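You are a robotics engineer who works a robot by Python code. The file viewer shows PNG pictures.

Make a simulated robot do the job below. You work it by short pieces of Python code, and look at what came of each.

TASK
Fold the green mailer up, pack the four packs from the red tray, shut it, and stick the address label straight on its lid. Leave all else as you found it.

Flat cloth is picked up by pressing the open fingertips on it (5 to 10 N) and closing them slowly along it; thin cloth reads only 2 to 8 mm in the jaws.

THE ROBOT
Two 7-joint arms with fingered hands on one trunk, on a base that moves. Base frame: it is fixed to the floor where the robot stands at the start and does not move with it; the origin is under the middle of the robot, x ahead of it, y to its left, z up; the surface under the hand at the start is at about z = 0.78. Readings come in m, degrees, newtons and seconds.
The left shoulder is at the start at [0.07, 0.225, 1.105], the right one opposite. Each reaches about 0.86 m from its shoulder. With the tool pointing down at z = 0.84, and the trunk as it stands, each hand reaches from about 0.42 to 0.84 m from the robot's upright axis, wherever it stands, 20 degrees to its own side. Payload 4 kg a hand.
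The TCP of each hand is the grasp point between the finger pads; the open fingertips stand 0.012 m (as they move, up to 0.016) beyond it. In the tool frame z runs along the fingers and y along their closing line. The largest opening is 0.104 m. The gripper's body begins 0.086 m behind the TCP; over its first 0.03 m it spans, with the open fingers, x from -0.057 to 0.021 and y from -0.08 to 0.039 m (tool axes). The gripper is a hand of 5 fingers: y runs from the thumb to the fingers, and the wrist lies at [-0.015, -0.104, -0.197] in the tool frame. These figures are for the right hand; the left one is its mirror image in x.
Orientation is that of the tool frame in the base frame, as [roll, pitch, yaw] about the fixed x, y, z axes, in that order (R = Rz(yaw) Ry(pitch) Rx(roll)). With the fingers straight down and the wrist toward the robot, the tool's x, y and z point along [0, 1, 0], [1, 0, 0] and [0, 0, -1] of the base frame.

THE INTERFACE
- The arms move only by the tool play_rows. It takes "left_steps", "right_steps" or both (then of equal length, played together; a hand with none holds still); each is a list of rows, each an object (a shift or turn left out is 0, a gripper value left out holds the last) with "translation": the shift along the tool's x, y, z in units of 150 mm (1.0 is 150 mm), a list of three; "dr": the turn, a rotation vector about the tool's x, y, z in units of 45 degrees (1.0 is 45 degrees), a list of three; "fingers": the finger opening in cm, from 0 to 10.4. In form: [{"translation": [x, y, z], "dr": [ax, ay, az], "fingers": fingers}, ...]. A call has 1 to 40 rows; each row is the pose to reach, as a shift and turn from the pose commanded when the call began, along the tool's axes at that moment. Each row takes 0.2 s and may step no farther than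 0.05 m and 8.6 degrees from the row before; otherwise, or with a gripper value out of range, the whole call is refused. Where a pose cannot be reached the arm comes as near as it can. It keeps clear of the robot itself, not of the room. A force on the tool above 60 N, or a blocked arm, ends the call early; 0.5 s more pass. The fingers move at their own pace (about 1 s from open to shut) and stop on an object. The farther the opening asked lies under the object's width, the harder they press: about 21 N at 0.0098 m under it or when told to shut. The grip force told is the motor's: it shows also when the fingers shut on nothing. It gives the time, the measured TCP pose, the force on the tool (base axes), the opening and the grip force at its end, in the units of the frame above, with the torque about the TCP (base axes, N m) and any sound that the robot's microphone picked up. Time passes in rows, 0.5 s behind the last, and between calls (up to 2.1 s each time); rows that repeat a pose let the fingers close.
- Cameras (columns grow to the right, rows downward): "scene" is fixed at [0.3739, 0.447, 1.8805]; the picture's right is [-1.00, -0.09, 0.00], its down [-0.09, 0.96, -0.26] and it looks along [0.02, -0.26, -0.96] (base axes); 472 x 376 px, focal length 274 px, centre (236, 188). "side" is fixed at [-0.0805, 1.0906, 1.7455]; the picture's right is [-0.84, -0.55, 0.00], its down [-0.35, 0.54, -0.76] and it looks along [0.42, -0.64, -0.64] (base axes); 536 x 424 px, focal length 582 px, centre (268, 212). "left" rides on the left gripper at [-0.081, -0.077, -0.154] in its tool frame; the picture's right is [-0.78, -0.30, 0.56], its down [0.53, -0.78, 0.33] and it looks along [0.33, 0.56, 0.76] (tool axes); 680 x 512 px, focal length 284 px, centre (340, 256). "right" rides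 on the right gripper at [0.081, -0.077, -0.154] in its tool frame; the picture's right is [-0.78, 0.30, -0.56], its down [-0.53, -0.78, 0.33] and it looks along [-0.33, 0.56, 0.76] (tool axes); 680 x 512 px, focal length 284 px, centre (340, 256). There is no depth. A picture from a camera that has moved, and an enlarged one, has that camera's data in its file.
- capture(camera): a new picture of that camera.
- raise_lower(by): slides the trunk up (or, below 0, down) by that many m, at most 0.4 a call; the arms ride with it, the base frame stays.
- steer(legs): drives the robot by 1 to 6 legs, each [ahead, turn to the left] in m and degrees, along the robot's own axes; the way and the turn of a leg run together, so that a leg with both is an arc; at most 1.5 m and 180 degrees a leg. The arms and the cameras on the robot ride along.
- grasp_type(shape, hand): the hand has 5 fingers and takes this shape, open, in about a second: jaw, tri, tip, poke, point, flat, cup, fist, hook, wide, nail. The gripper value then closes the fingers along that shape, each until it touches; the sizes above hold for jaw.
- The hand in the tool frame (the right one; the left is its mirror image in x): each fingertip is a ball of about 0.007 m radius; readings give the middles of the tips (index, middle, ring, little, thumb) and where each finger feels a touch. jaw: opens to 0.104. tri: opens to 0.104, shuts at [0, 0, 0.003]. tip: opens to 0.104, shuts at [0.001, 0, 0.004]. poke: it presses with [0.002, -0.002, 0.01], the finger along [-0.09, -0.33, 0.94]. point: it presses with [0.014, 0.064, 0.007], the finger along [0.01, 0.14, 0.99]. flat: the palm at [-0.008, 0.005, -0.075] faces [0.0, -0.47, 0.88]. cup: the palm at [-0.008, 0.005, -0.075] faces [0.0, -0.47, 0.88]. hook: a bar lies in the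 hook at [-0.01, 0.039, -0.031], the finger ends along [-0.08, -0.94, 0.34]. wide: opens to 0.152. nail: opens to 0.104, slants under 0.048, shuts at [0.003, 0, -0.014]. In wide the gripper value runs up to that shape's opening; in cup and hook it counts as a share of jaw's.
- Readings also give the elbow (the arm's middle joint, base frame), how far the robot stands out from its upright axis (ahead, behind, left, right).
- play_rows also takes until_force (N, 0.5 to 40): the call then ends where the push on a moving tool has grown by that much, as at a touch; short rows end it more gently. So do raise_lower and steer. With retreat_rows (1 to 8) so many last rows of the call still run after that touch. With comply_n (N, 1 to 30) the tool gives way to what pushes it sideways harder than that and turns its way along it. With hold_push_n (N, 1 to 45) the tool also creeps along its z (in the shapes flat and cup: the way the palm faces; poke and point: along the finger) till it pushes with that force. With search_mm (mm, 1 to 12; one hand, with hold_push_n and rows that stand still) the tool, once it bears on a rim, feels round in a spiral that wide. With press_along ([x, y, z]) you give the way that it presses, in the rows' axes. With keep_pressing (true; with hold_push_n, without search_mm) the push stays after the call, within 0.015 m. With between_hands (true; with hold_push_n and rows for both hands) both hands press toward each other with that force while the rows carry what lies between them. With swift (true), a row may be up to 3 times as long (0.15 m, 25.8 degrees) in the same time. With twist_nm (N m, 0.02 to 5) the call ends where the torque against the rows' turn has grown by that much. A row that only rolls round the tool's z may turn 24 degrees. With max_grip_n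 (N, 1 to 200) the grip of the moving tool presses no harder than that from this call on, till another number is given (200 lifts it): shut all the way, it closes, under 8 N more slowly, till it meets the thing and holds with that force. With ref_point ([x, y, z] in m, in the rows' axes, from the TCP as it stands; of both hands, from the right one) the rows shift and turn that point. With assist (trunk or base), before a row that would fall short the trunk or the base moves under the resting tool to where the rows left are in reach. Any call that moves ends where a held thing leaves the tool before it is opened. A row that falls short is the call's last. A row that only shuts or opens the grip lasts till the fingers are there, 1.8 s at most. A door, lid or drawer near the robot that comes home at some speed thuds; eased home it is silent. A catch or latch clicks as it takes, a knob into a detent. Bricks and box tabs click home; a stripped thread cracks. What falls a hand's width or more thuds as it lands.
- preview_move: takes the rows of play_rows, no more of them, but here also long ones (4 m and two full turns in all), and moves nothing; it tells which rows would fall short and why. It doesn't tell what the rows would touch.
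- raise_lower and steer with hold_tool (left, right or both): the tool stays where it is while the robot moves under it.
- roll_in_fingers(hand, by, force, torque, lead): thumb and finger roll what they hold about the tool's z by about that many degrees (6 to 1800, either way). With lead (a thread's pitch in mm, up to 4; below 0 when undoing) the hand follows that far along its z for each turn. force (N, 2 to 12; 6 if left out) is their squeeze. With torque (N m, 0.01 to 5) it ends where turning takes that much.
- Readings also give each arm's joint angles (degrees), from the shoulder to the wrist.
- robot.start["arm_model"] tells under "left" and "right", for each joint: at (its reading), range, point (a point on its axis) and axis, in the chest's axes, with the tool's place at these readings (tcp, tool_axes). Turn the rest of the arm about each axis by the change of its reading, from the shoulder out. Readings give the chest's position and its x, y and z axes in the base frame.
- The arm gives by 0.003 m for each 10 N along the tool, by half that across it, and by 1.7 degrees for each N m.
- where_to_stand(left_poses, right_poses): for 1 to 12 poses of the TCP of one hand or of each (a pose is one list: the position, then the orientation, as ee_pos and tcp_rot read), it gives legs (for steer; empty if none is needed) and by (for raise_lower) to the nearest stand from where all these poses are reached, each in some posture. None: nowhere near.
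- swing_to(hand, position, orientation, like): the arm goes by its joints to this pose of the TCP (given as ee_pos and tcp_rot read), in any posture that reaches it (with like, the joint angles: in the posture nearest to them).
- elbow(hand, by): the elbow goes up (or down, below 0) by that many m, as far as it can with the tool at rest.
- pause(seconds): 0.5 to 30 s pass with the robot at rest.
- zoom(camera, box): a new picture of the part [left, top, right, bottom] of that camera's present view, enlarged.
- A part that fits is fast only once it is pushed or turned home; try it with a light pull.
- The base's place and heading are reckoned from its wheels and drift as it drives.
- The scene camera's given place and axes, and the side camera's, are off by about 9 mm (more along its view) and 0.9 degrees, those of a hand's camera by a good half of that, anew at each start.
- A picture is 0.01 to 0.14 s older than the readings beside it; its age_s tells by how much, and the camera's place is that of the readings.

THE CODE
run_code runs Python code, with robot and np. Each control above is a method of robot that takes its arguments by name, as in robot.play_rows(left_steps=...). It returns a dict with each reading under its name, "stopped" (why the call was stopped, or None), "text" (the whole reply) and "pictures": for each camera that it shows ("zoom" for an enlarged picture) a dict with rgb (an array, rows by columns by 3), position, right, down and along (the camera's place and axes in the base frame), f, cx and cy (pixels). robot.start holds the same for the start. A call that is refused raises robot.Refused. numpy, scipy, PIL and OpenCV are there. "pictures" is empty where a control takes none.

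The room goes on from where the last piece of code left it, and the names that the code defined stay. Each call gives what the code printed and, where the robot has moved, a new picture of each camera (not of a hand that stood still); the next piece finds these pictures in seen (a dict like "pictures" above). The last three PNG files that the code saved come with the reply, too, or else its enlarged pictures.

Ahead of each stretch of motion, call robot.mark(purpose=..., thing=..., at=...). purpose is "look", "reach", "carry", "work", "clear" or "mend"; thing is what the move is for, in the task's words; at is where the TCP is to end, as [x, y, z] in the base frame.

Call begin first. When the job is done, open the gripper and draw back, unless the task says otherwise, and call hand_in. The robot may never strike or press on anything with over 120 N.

Request:
begin()

```text
The code runs in /workdir/runs/start0.
clock: 0.0
left_ee_pos: [0.5438, 0.2761, 0.9971]
left_tcp_rot: [-180.0, 0.0, 90.0]
left_contact_force: [0.1, -0.5, -1.3]
left_ft_torque: [0.0, 0.01, 0.03]
left_finger_gap: 0.1035
left_finger_force: 0.2
left_shape: jaw
left_fingertips: [[-0.0065, 0.0583, 0.0035], [0.0111, 0.0595, 0.0036], [0.028, 0.0605, -0.0005], [0.0428, 0.0577, -0.0187], [-0.0002, -0.0589, 0.0016]]
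left_joint angles: [63.7, 53.7, -38.6, 113.1, 58.1, -96.7, 41.4]
left_elbow: [0.2589, 0.4842, 1.0259]
right_ee_pos: [0.4842, -0.2489, 1.0244]
right_tcp_rot: [179.9, 0.0, 90.0]
right_contact_force: [-0.1, 0.1, 0.0]
right_ft_torque: [0.01, 0.0, 0.0]
right_finger_gap: 0.1035
right_finger_force: 0.1
right_shape: jaw
right_fingertips: [[0.0062, 0.0578, 0.0031], [-0.0116, 0.0589, 0.0046], [-0.0281, 0.0584, 0.0001], [-0.0423, 0.0566, -0.0186], [0.0002, -0.0588, 0.0015]]
right_joint angles: [65.9, 53.9, -35.5, 124.6, -116.8, 106.2, -129.6]
right_elbow: [0.2643, -0.4824, 1.0354]
trunk travel left (down, up): [-0.6, 0.34]
robot x, y, heading: [-0.0028, -0.0013, -0.1]
stands out: [0.62, 0.27, 0.564, 0.564]
chest position: [0.0009, 0.0004, 1.1046]
chest axes: [[1.0, 0.0, -0.0002], [0.0, 1.0, 0.0], [0.0002, 0.0, 1.0]]
at 0 s; pictures: scene, right, left, side
```

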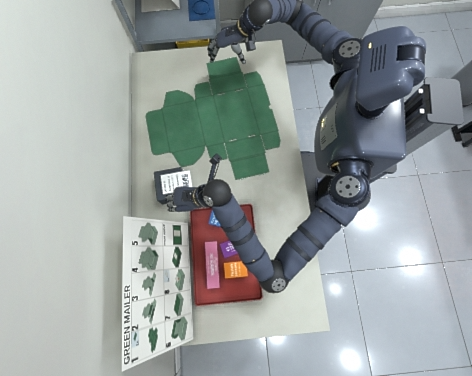

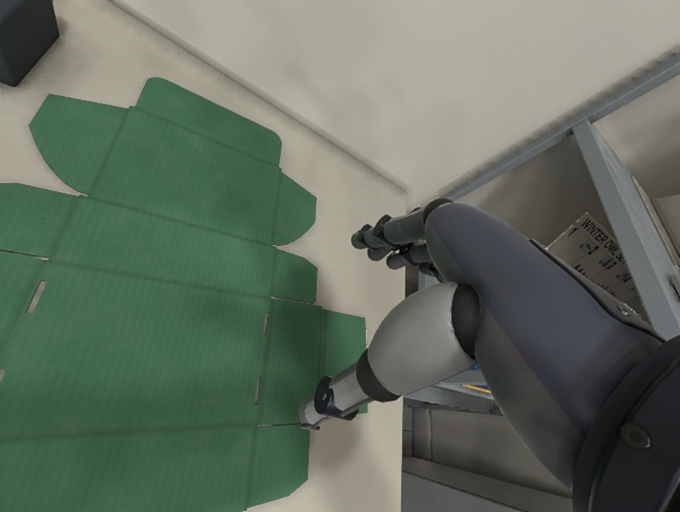

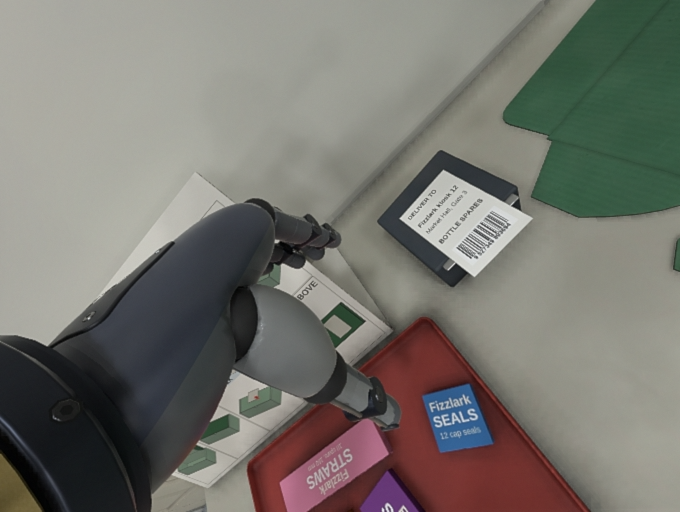

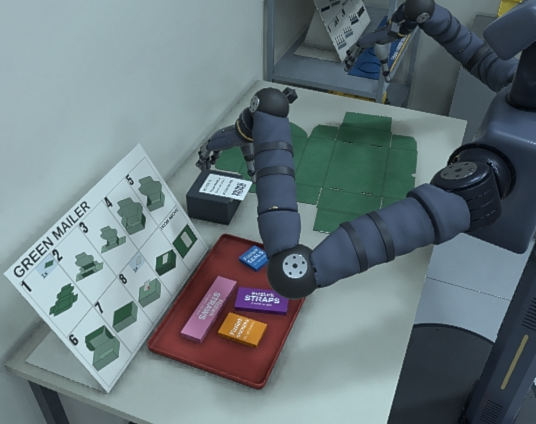

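```python
from PIL import Image
def save(p,name):
    Image.fromarray(p['rgb']).save(name)
r=robot.zoom(camera='side',box=[0,140,220,400]); save(r['pictures']['zoom'],'a.png'); print(r['pictures']['zoom']['rgb'].shape)
r=robot.zoom(camera='scene',box=[115,205,205,376]); save(r['pictures']['zoom'],'b.png')
r=robot.zoom(camera='scene',box=[135,45,295,205]); save(r['pictures']['zoom'],'c.png')
print(r['text'])
print(robot.start.keys())
print(robot.start['arm_model'])
```

```text
(424, 536, 3)
2.35 times; it has an f, cx and cy of its own
dict_keys(['stopped', 'text', 'clock', 'left_ee_pos', 'left_tcp_rot', 'left_contact_force', 'left_ft_torque', 'left_finger_gap', 'left_finger_force', 'left_shape', 'left_fingertips', 'left_joint angles', 'left_elbow', 'right_ee_pos', 'right_tcp_rot', 'right_contact_force', 'right_ft_torque', 'right_finger_gap', 'right_finger_force', 'right_shape', 'right_fingertips', 'right_joint angles', 'right_elbow', 'trunk travel left (down, up)', 'robot x, y, heading', 'stands out', 'chest position', 'chest axes', 'pictures', 'arm_model'])
{'left': {'at': [63.7, 53.68, -38.64, 113.14, 58.06, -96.73, 41.4], 'range': [[-66.0, 170.0], [-23.0, 147.0], [-147.0, 147.0], [2.0, 144.0], [-164.0, 164.0], [-115.0, 115.0], [-172.0, 172.0]], 'point': [[0.0698, 0.155, 0.0001], [0.0698, 0.225, 0.0001], [0.1224, 0.3048, -0.0259], [0.261, 0.4835, -0.077], [0.329, 0.4302, -0.0243], [0.4396, 0.2918, 0.09], [0.4727, 0.2918, 0.0461]], 'axis': [[0.0, -1.0, 0.0], [0.443, 0.0, 0.8965], [-0.531, -0.8057, 0.2624], [0.2875, -0.4626, -0.8386], [-0.5243, 0.6567, -0.542], [-0.528, -0.7501, -0.3981], [-0.602, 0.0, 0.7985]], 'slides': [False, False, False, False, False, False, False], 'tcp': [0.544, 0.2768, -0.1072], 'tool_axes': [[0.0001, 1.0, 0.0], [1.0, -0.0001, 0.0002], [0.0002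, 0.0, -1.0]]}, 'right': {'at': [65.94, 53.88, -35.45, 124.56, -116.85, 106.24, -129.6], 'range': [[-66.0, 170.0], [-23.0, 147.0], [-147.0, 147.0], [2.0, 144.0], [-164.0, 164.0], [-115.0, 115.0], [-172.0, 172.0]], 'point': [[0.0698, -0.155, 0.0001], [0.0698, -0.225, 0.0001], [0.1231, -0.305, -0.0237], [0.2627, -0.4847, -0.0681], [0.3119, -0.4208, -0.0071], [0.3795, -0.2648, 0.1176], [0.4126, -0.2648, 0.0737]], 'axis': [[0.0, -1.0, 0.0], [-0.4075, 0.0, -0.9132], [0.5384, -0.8077, -0.2402], [-0.3645, -0.4802, 0.7978], [0.3203, 0.7398, 0.5917], [-0.6155, 0.6373, -0.4637], [0.6018, 0.0001, -0.7987]], 'slides': [False, False, False, False, False, False, False], 'tcp': [0.4839, -0.2498, -0.0797], 'tool_axes': [[-0.0002, 1.0, 0.0], [1.0, 0.0002, -0.0001], [-0.0001, 0.0, -1.0]]}}
at 0 s; pictures: a.png, b.png, c.png
```

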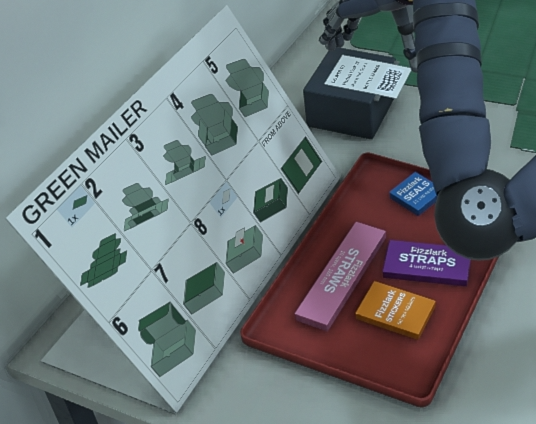

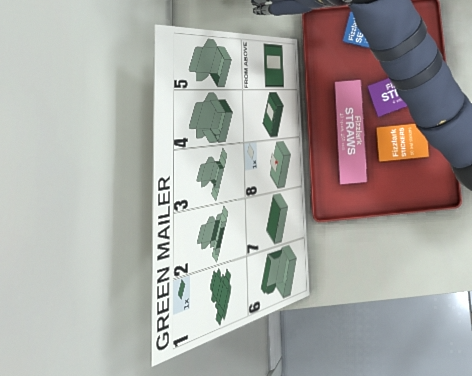

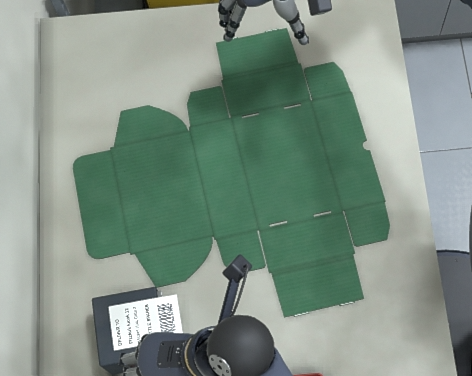

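```python
import cv2
def zm(cam,box,name,rot=0,up=2):
    r=robot.zoom(camera=cam,box=box); p=r['pictures']['zoom']
    im=Image.fromarray(p['rgb'])
    if rot: im=im.rotate(rot,expand=True)
    if up!=1: im=im.resize((int(im.width*up),int(im.height*up)),Image.LANCZOS)
    im.save(name); return p
zm('side',[20,225,110,315],'a.png')
zm('side',[90,165,180,255],'b.png')
zm('side',[70,280,160,375],'c.png')
```

```text
at 0 s; pictures: a.png, b.png, c.png
```

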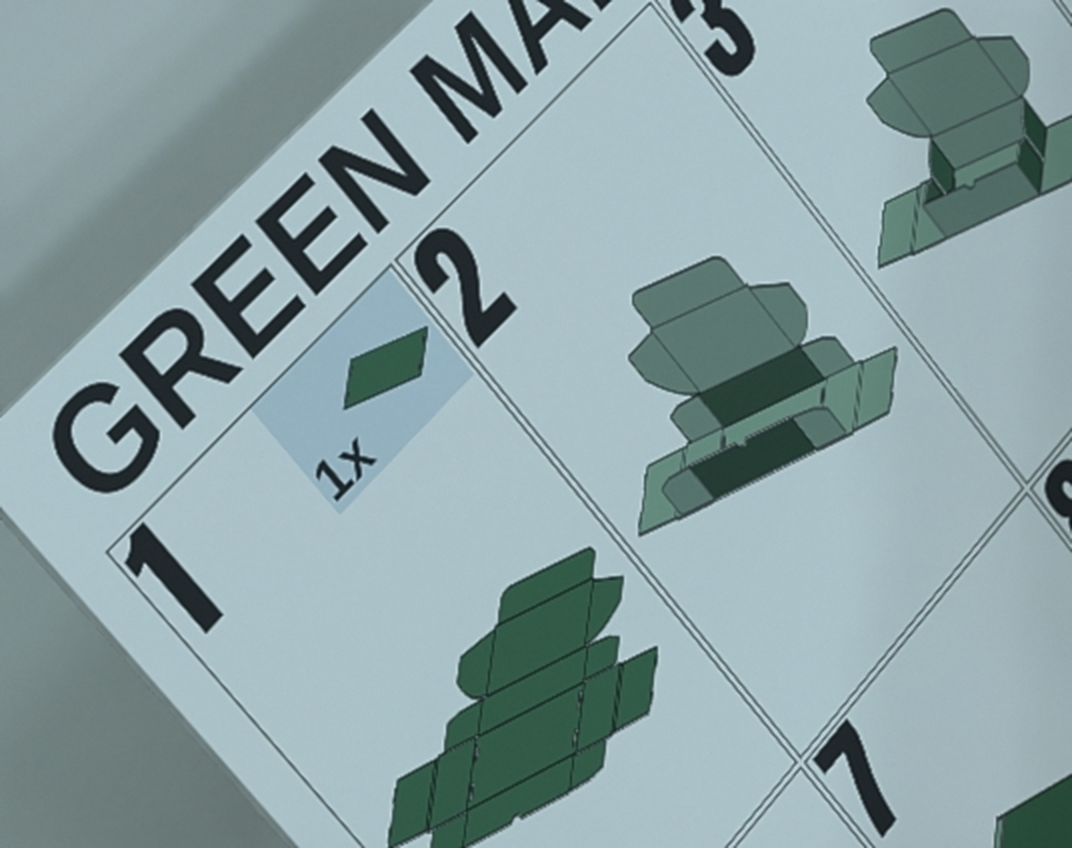

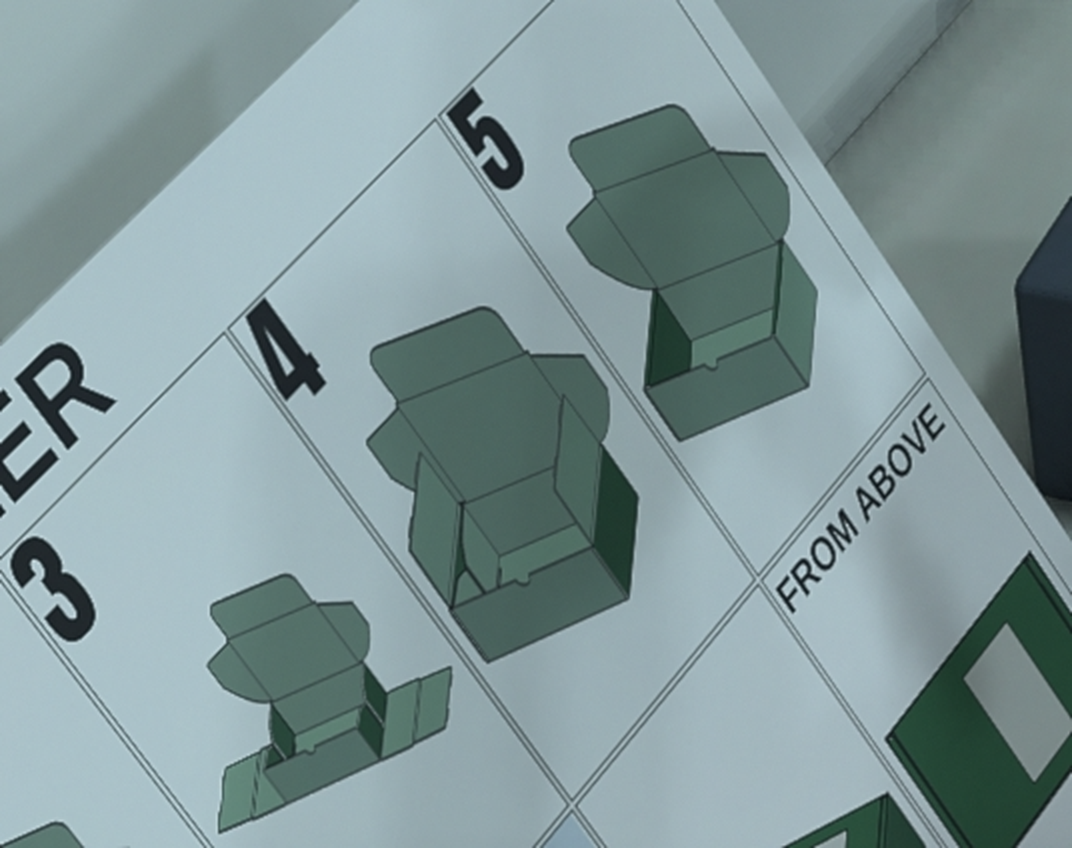

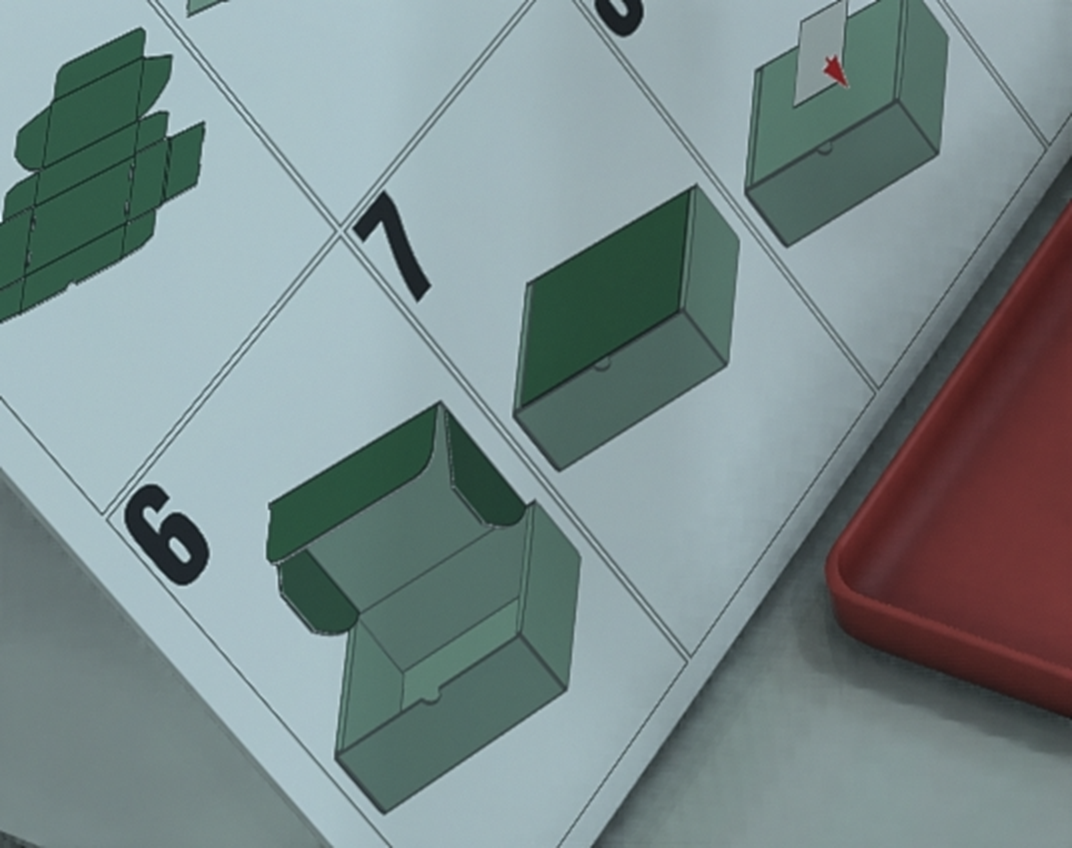

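```python
zm('side',[120,215,210,310],'a.png')
zm('scene',[125,215,195,290],'b.png',rot=-90)
zm('scene',[125,280,195,360],'c.png',rot=-90)
```

```text
at 0 s; pictures: a.png, b.png, c.png
```

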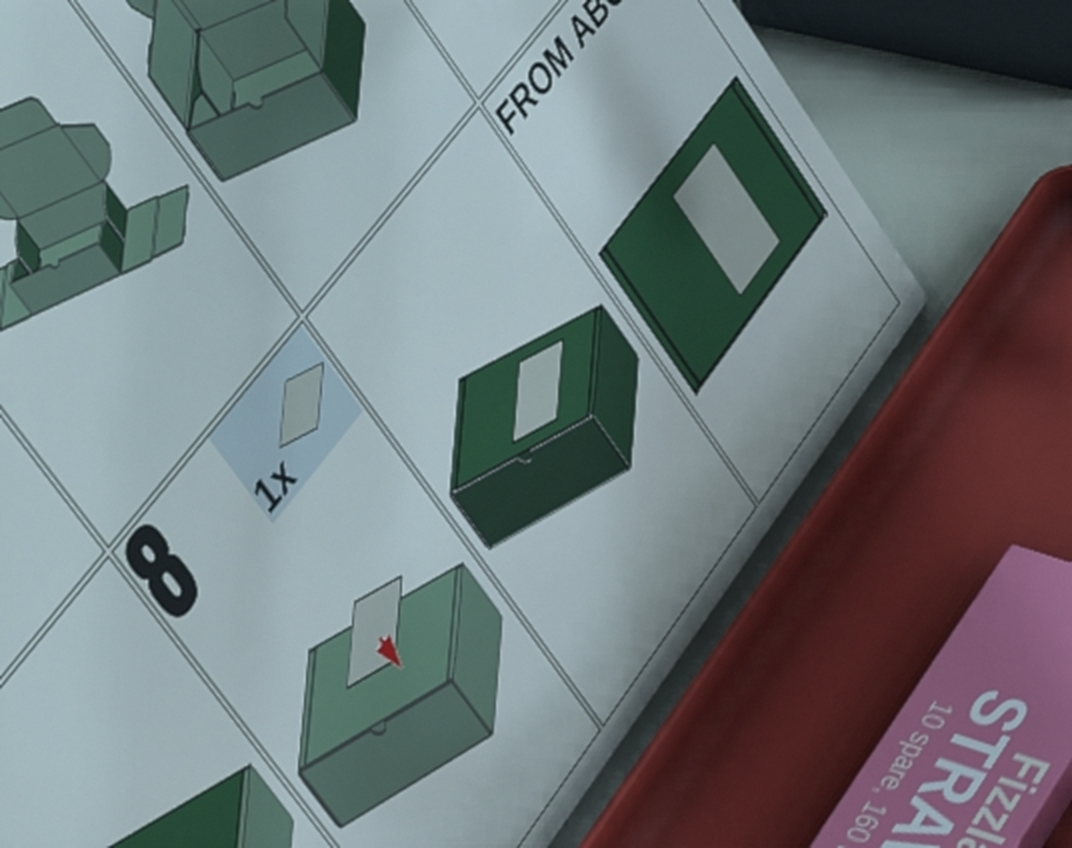

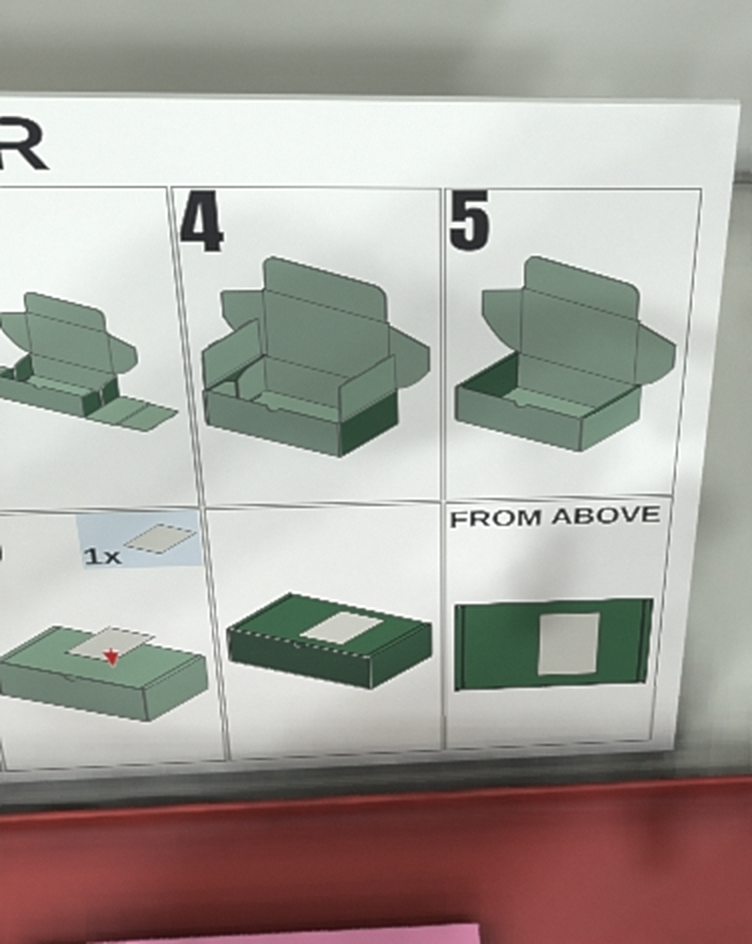

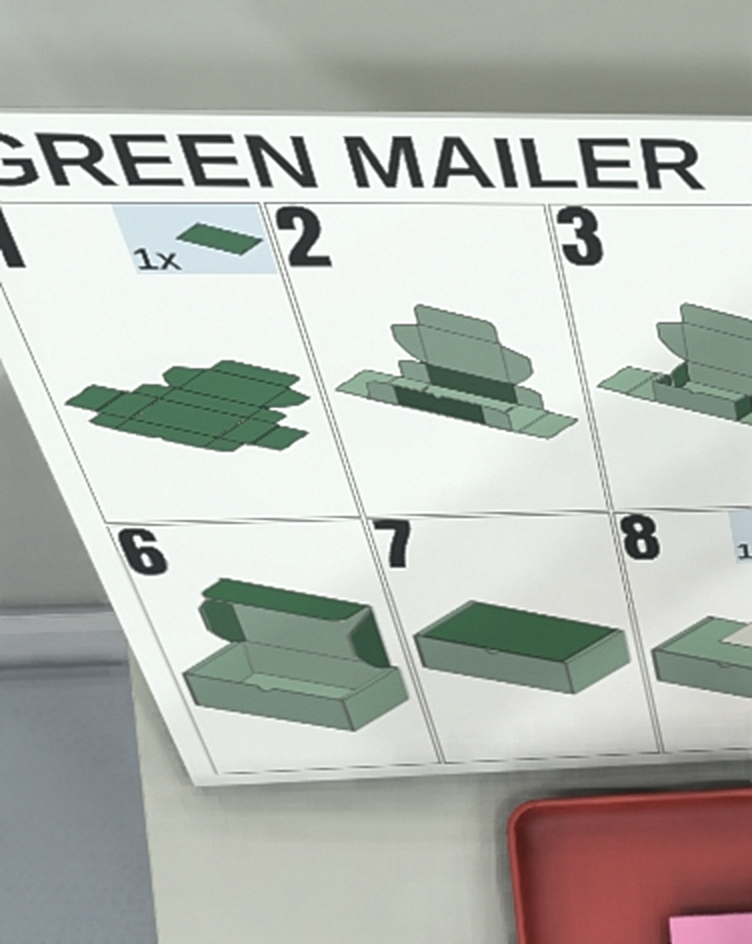

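```python
def proj(p,P):
    P=np.asarray(P,float); d=P-np.array(p['position'])
    z=d@np.array(p['along'])
    return np.stack([p['cx']+p['f']*(d@np.array(p['right']))/z, p['cy']+p['f']*(d@np.array(p['down']))/z],-1)
def ray(p,u,v):
    d=np.array(p['along'])+np.array(p['right'])*(u-p['cx'])/p['f']+np.array(p['down'])*(v-p['cy'])/p['f']
    return np.array(p['position'],float),d/np.linalg.norm(d)
def hit(p,u,v,z):
    o,d=ray(p,u,v); return o+d*(z-o[2])/d[2]
def ortho(p,x0,x1,y0,y1,z,res,name=None,grid=0.05):
    # image up = +x, image left = +y
    xs=np.arange(x1,x0,-res); ys=np.arange(y1,y0,-res)
    X,Y=np.meshgrid(xs,ys,indexing='ij')
    uv=proj(p,np.stack([X,Y,np.full_like(X,z)],-1)).astype(np.float32)
    im=cv2.remap(np.ascontiguousarray(p['rgb']),uv[...,0]-0.5,uv[...,1]-0.5,cv2.INTER_CUBIC)
    if grid:
        for gx in np.arange(np.ceil(x0/grid)*grid,x1,grid):
            r=int(round((x1-gx)/res)); cv2.line(im,(0,r),(12,r),(255,255,0),1); cv2.putText(im,'%.2f'%gx,(14,r+4),0,0.4,(255,255,0),1)
            for gy in np.arange(np.ceil(y0/grid)*grid,y1,grid):
                c=int(round((y1-gy)/res)); cv2.drawMarker(im,(c,r),(255,255,0),cv2.MARKER_CROSS,5,1)
        for gy in np.arange(np.ceil(y0/grid)*grid,y1,grid):
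            c=int(round((y1-gy)/res)); cv2.putText(im,'%.2f'%gy,(c-15,12),0,0.4,(255,255,0),1)
    if name: Image.fromarray(im).save(name)
    return im
S0=robot.start['pictures']
for k in S0: print(k,{a:b for a,b in S0[k].items() if a!='rgb'})
ps=robot.zoom(camera='scene',box=[135,45,295,205])['pictures']['zoom']
ortho(ps,0.2,0.85,-0.45,0.3,0.78,0.0007,'a.png')
ortho(S0['right'],0.2,0.85,-0.45,0.3,0.78,0.0007,'b.png')
pd=robot.zoom(camera='side',box=[180,70,450,280])['pictures']['zoom']
ortho(pd,0.2,0.85,-0.45,0.3,0.78,0.0007,'c.png');
```

```text
scene {'position': array([0.3739, 0.447 , 1.8805]), 'right': array([-0.9957, -0.0923,  0.    ]), 'down': array([-0.089 ,  0.9608, -0.2626]), 'along': array([ 0.0242, -0.2615, -0.9649]), 'f': 274.3, 'cx': 236.0, 'cy': 188.0, 'age_s': 0.108}
right {'position': array([ 0.4069, -0.1685,  1.1789]), 'right': array([ 0.2973, -0.7765,  0.5555]), 'down': array([-0.7768, -0.5349, -0.3322]), 'along': array([ 0.5551, -0.3327, -0.7624]), 'f': 283.6, 'cx': 340.0, 'cy': 256.0, 'age_s': 0.036}
left {'position': array([0.468 , 0.1947, 1.1512]), 'right': array([-0.2962, -0.7759, -0.557 ]), 'down': array([-0.7755,  0.5357, -0.3339]), 'along': array([ 0.5574,  0.3331, -0.7605]), 'f': 283.6, 'cx': 340.0, 'cy': 256.0, 'age_s': 0.028}
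side {'position': array([-0.0805,  1.0906,  1.7455]), 'right': array([-0.8355, -0.5495,  0.    ]), 'down': array([-0.3541,  0.5383, -0.7647]), 'along': array([ 0.4202, -0.6389, -0.6443]), 'f': 582.5, 'cx': 268.0, 'cy': 212.0, 'age_s': 0.075}
at 0 s; pictures: a.png, b.png, c.png
```

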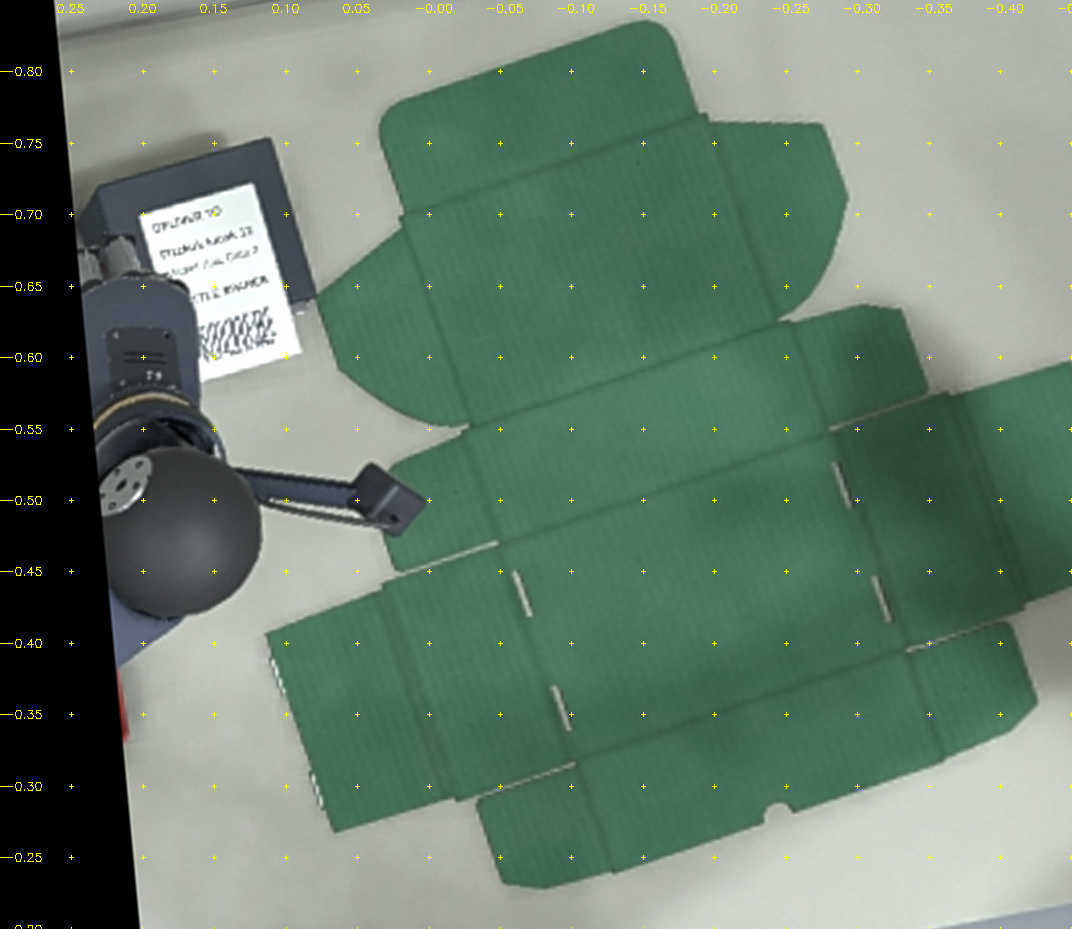

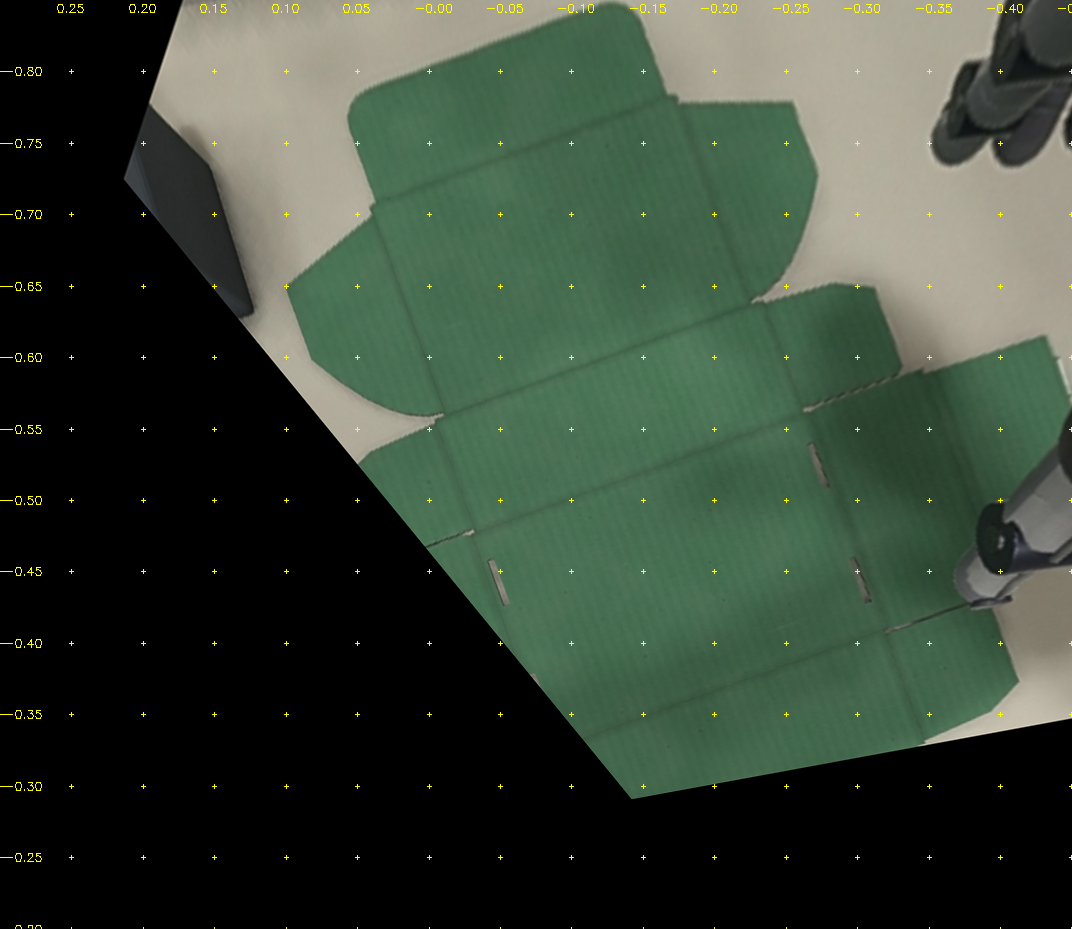

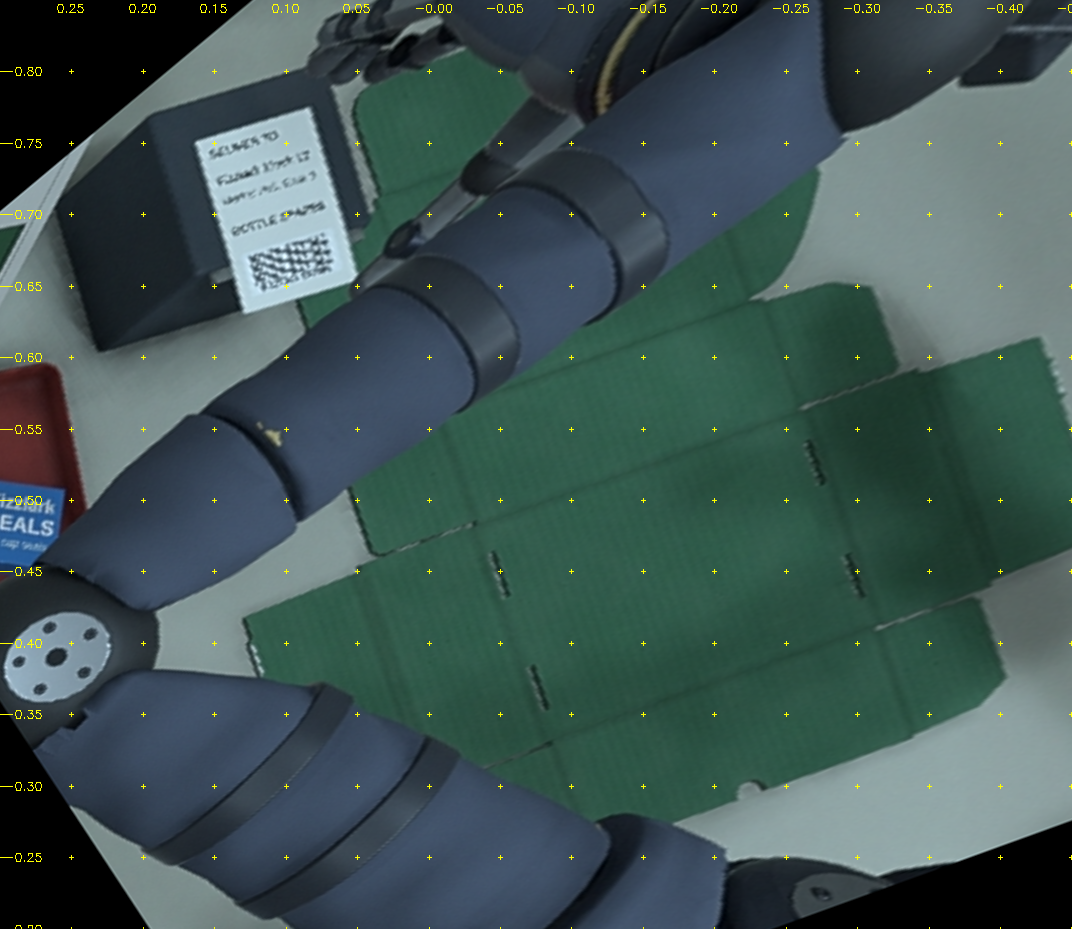

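```python
zm('right',[230,280,390,440],'a.png',up=1.5)
zm('left',[480,60,680,290],'b.png',up=1.5)
zm('side',[305,170,425,260],'c.png',up=2);
```

```text
at 0 s; pictures: a.png, b.png, c.png
```

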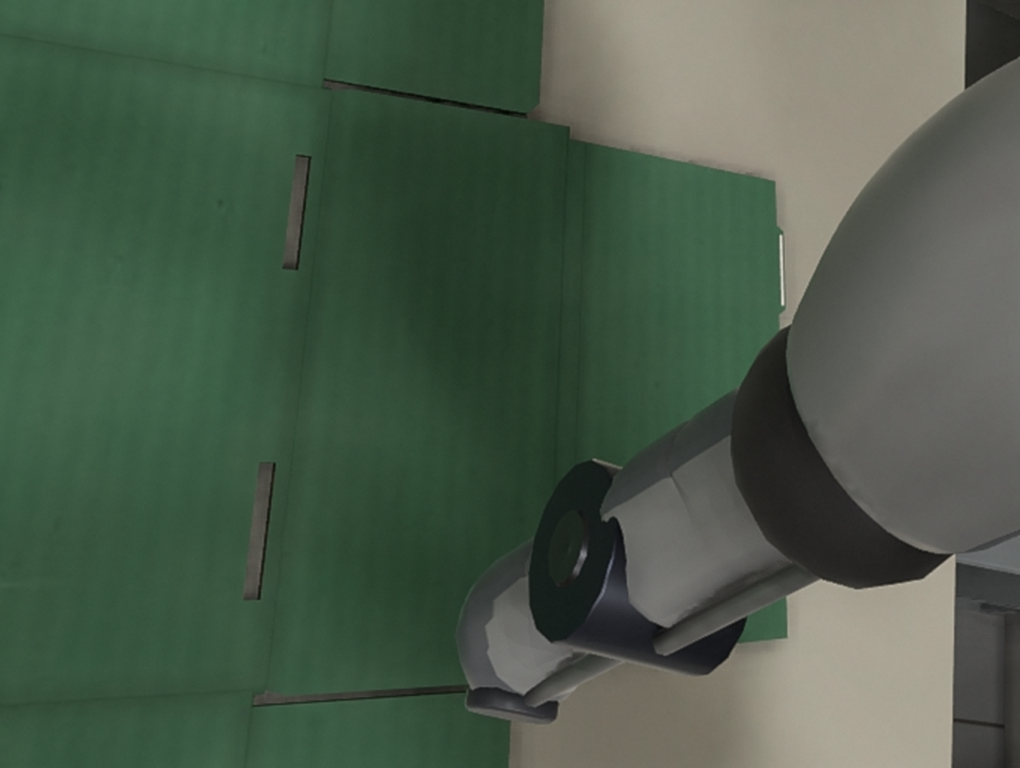

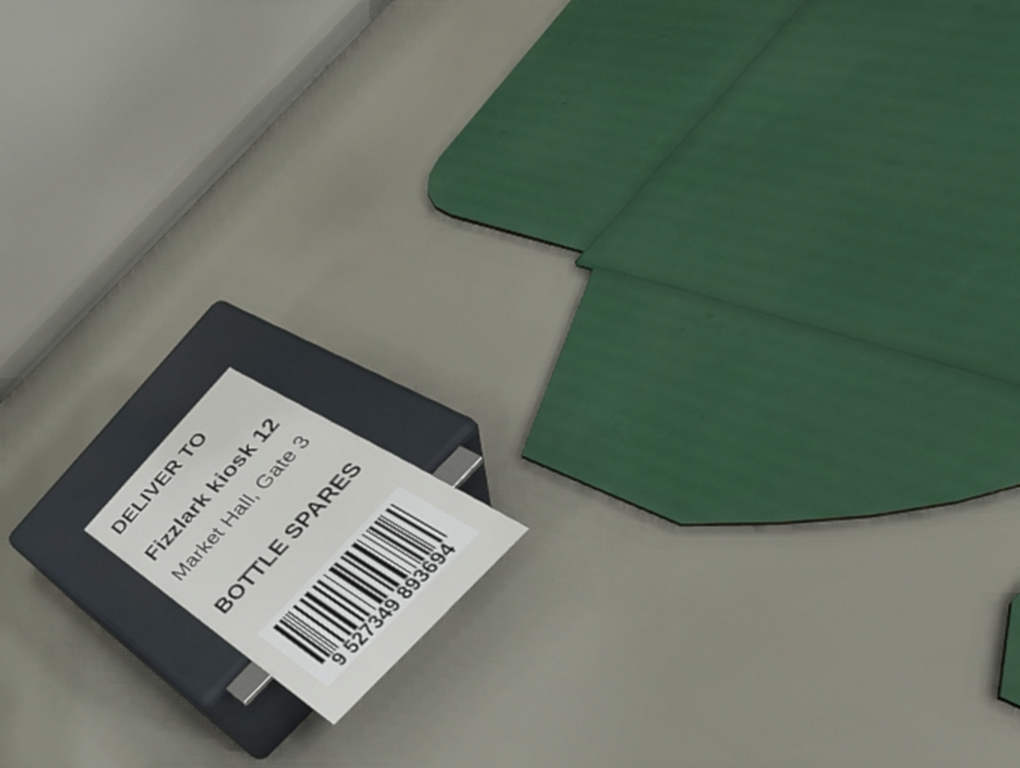

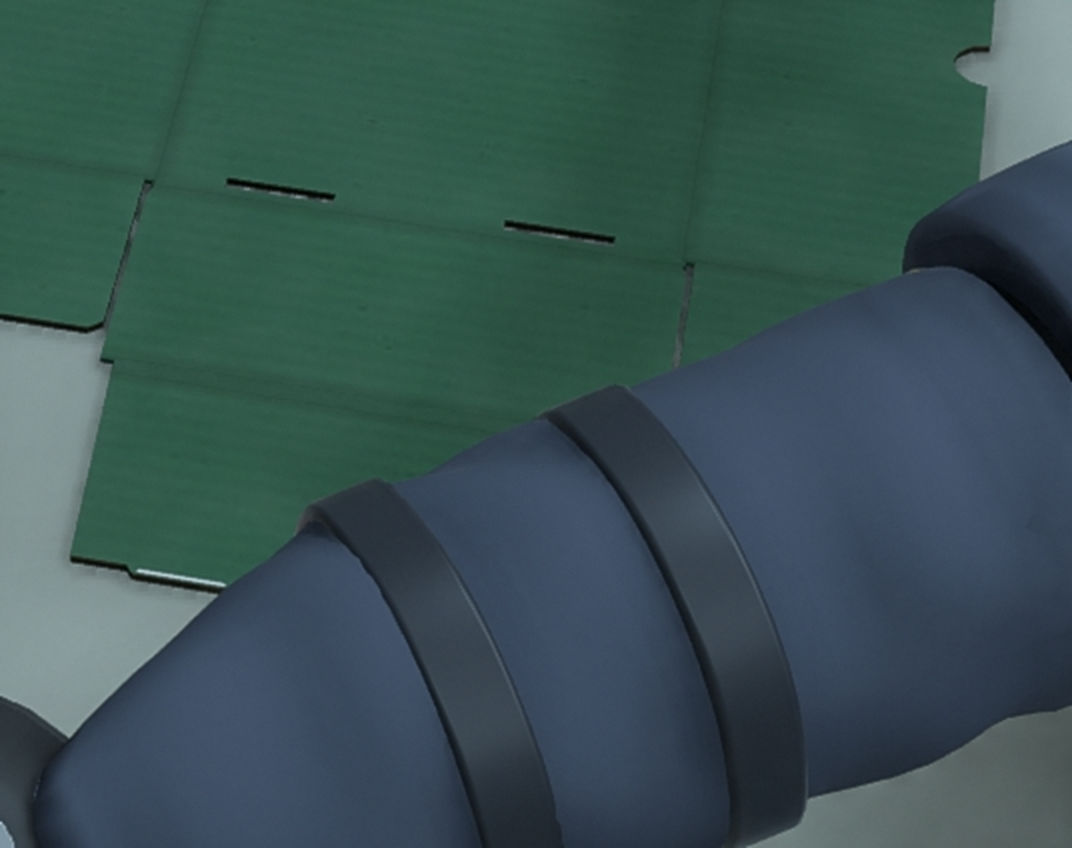

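```python
p=robot.zoom(camera='scene',box=[110,25,350,360])['pictures']['zoom']
ortho(p,0.0,1.0,-0.7,0.9,0.78,0.0014,'a.png',grid=0.1)
zm('left',[370,140,550,300],'b.png',up=1.5)
zm('side',[175,150,265,230],'c.png',up=2);
```

```text
at 0 s; pictures: a.png, b.png, c.png
```

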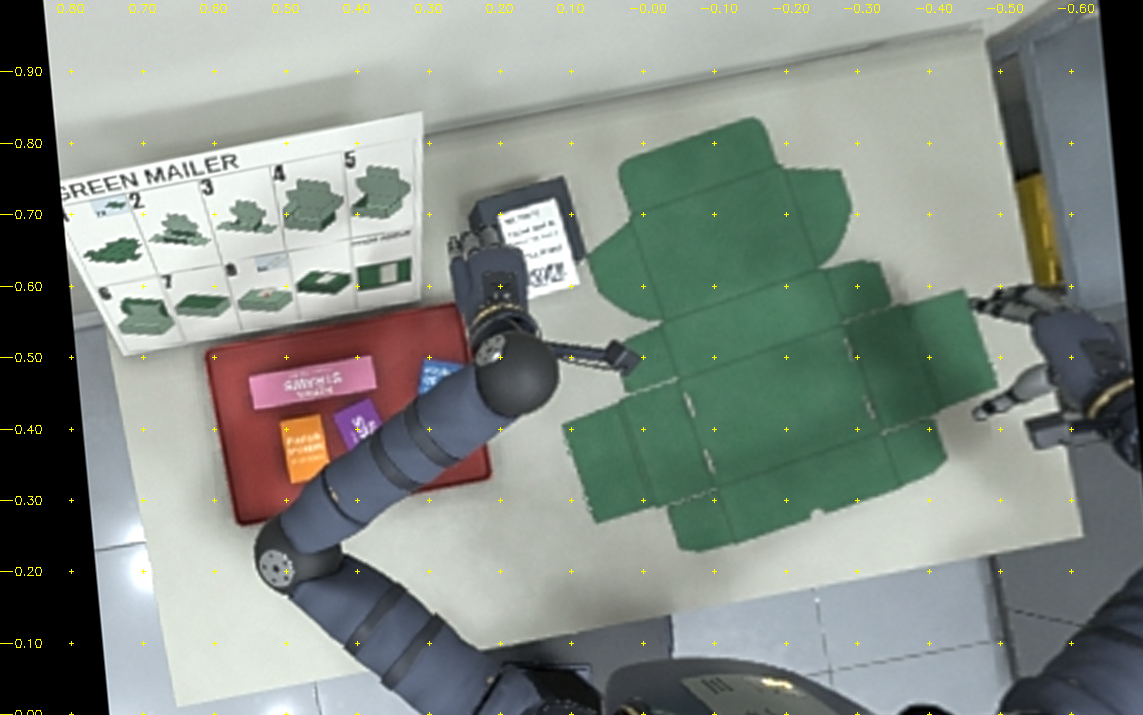

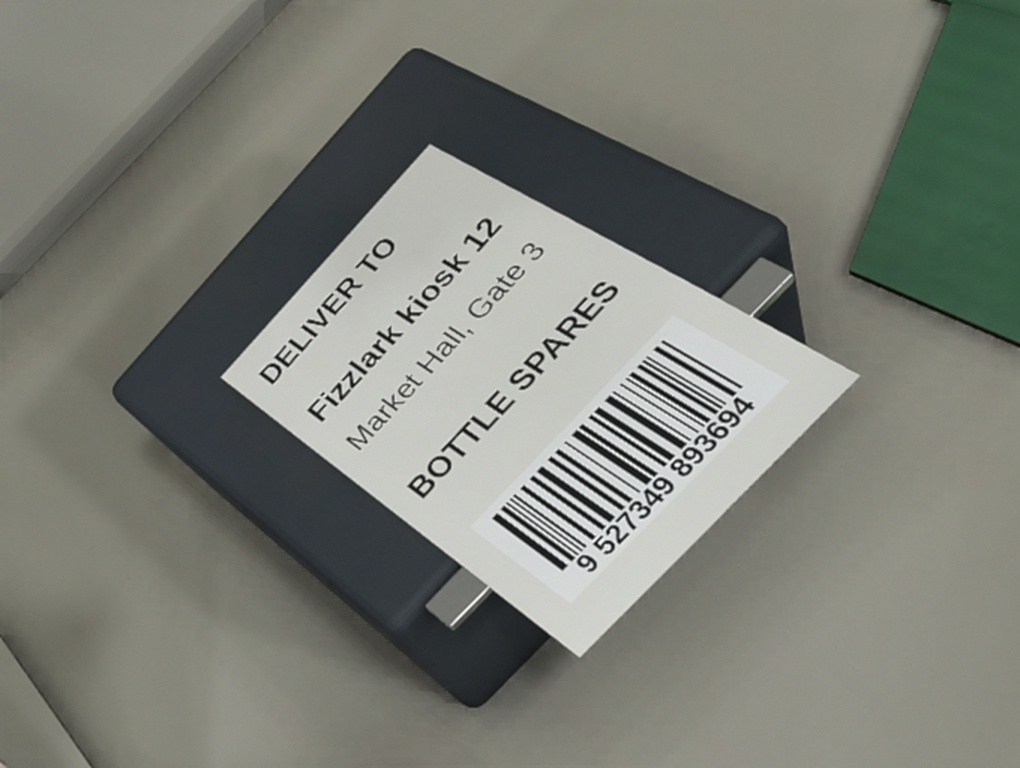

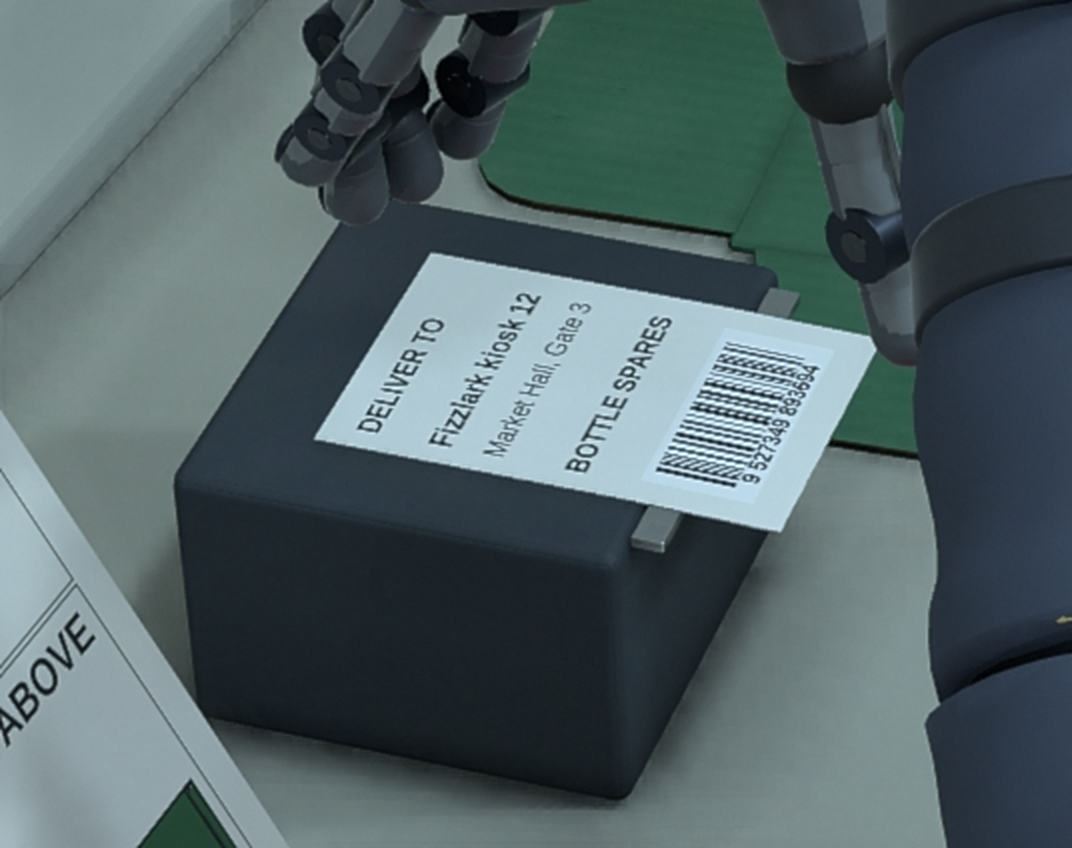

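```python
import time
from scipy.spatial.transform import Rotation as Rot
def big(cam,box,zf=4):
    # tiled high-res picture of box (in native px) -> picture dict
    base=robot.capture(camera=cam)['pictures'][cam]
    H,W=base['rgb'].shape[:2]
    l,t,r,b=box; l=max(0,int(l));t=max(0,int(t));r=min(W,int(np.ceil(r)));b=min(H,int(np.ceil(b)))
    tw,th=W/zf,H/zf
    out=np.zeros((int((b-t)*zf),int((r-l)*zf),3),np.uint8)
    U,V=np.meshgrid((np.arange(out.shape[1])+0.5)/zf+l,(np.arange(out.shape[0])+0.5)/zf+t)
    xn=(U-base['cx'])/base['f']; yn=(V-base['cy'])/base['f']
    x=l
    while x<r:
        y=t
        while y<b:
            x0=min(x,W-tw); y0=min(y,H-th)
            p=robot.zoom(camera=cam,box=[x0,y0,x0+tw,y0+th])['pictures']['zoom']
            u=(xn*p['f']+p['cx']-0.5).astype(np.float32); v=(yn*p['f']+p['cy']-0.5).astype(np.float32)
            m=(u>-0.6)&(v>-0.6)&(u<p['rgb'].shape[1]-0.4)&(v<p['rgb'].shape[0]-0.4)
            im=cv2.remap(np.ascontiguousarray(p['rgb']),u,v,cv2.INTER_LINEAR,borderMode=cv2.BORDER_REPLICATE)
            out[m]=im[m]
            y+=th-2
        x+=tw-2
    q=dict(base); q['rgb']=out; q['f']=base['f']*zf; q['cx']=(base['cx']-l)*zf; q['cy']=(base['cy']-t)*zf; q['cam']=cam
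    return q
t0=time.time()
B0={'scene':big('scene',[140,50,290,205],6),'side':big('side',[180,100,430,245],4),'right':big('right',[0,60,380,512],2),'left':big('left',[370,0,680,300],2)}
print(time.time()-t0)
p=robot.zoom(camera='scene',box=[135,45,295,205])['pictures']['zoom']; print({a:b for a,b in p.items() if a!='rgb'})
def orthoB(p,c,yaw,a0,a1,b0,b1,z,res,name=None,grid=0.02,gain=1.0):
    A,Bb=np.meshgrid(np.arange(a1,a0,-res),np.arange(b1,b0,-res),indexing='ij')
    cs,sn=np.cos(np.radians(yaw)),np.sin(np.radians(yaw))
    X=c[0]+cs*A-sn*Bb; Y=c[1]+sn*A+cs*Bb
    uv=proj(p,np.stack([X,Y,np.full_like(X,z)],-1)).astype(np.float32)
    im=cv2.remap(np.ascontiguousarray(p['rgb']),uv[...,0]-0.5,uv[...,1]-0.5,cv2.INTER_CUBIC)
    im=np.clip(im*gain,0,255).astype(np.uint8)
    if grid:
        for gx in np.arange(np.ceil(a0/grid)*grid,a1,grid):
            r=int(round((a1-gx)/res)); cv2.putText(im,'%d'%round(gx*1000),(2,r+4),0,0.4,(255,255,0),1)
            for gy in np.arange(np.ceil(b0/grid)*grid,b1,grid):
                cc=int(round((b1-gy)/res)); cv2.drawMarker(im,(cc,r),(255,255,0),cv2.MARKER_CROSS,3,1)
        for gy in np.arange(np.ceil(b0/grid)*grid,b1,grid):
            cc=int(round((b1-gy)/res)); cv2.putText(im,'%d'%round(gy*1000),(cc-12,12),0,0.35,(255,255,0),1)
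    if name: Image.fromarray(im).save(name)
    return im
orthoB(B0['scene'],(0.4325,-0.191),18.8,-0.19,0.42,-0.32,0.32,0.783,0.0005,'a.png',gain=1.3)
orthoB(B0['right'],(0.4445,-0.175),19.8,-0.19,0.42,-0.32,0.32,0.783,0.0005,'b.png',gain=1.3);
```

```text
9.452903270721436
{'position': array([0.3739, 0.447 , 1.8805]), 'right': array([-0.9957, -0.0923,  0.    ]), 'down': array([-0.089 ,  0.9608, -0.2626]), 'along': array([ 0.0242, -0.2615, -0.9649]), 'f': 644.5, 'cx': 285.4, 'cy': 336.1, 'age_s': 0.108}
at 0 s; pictures: a.png, b.png
```

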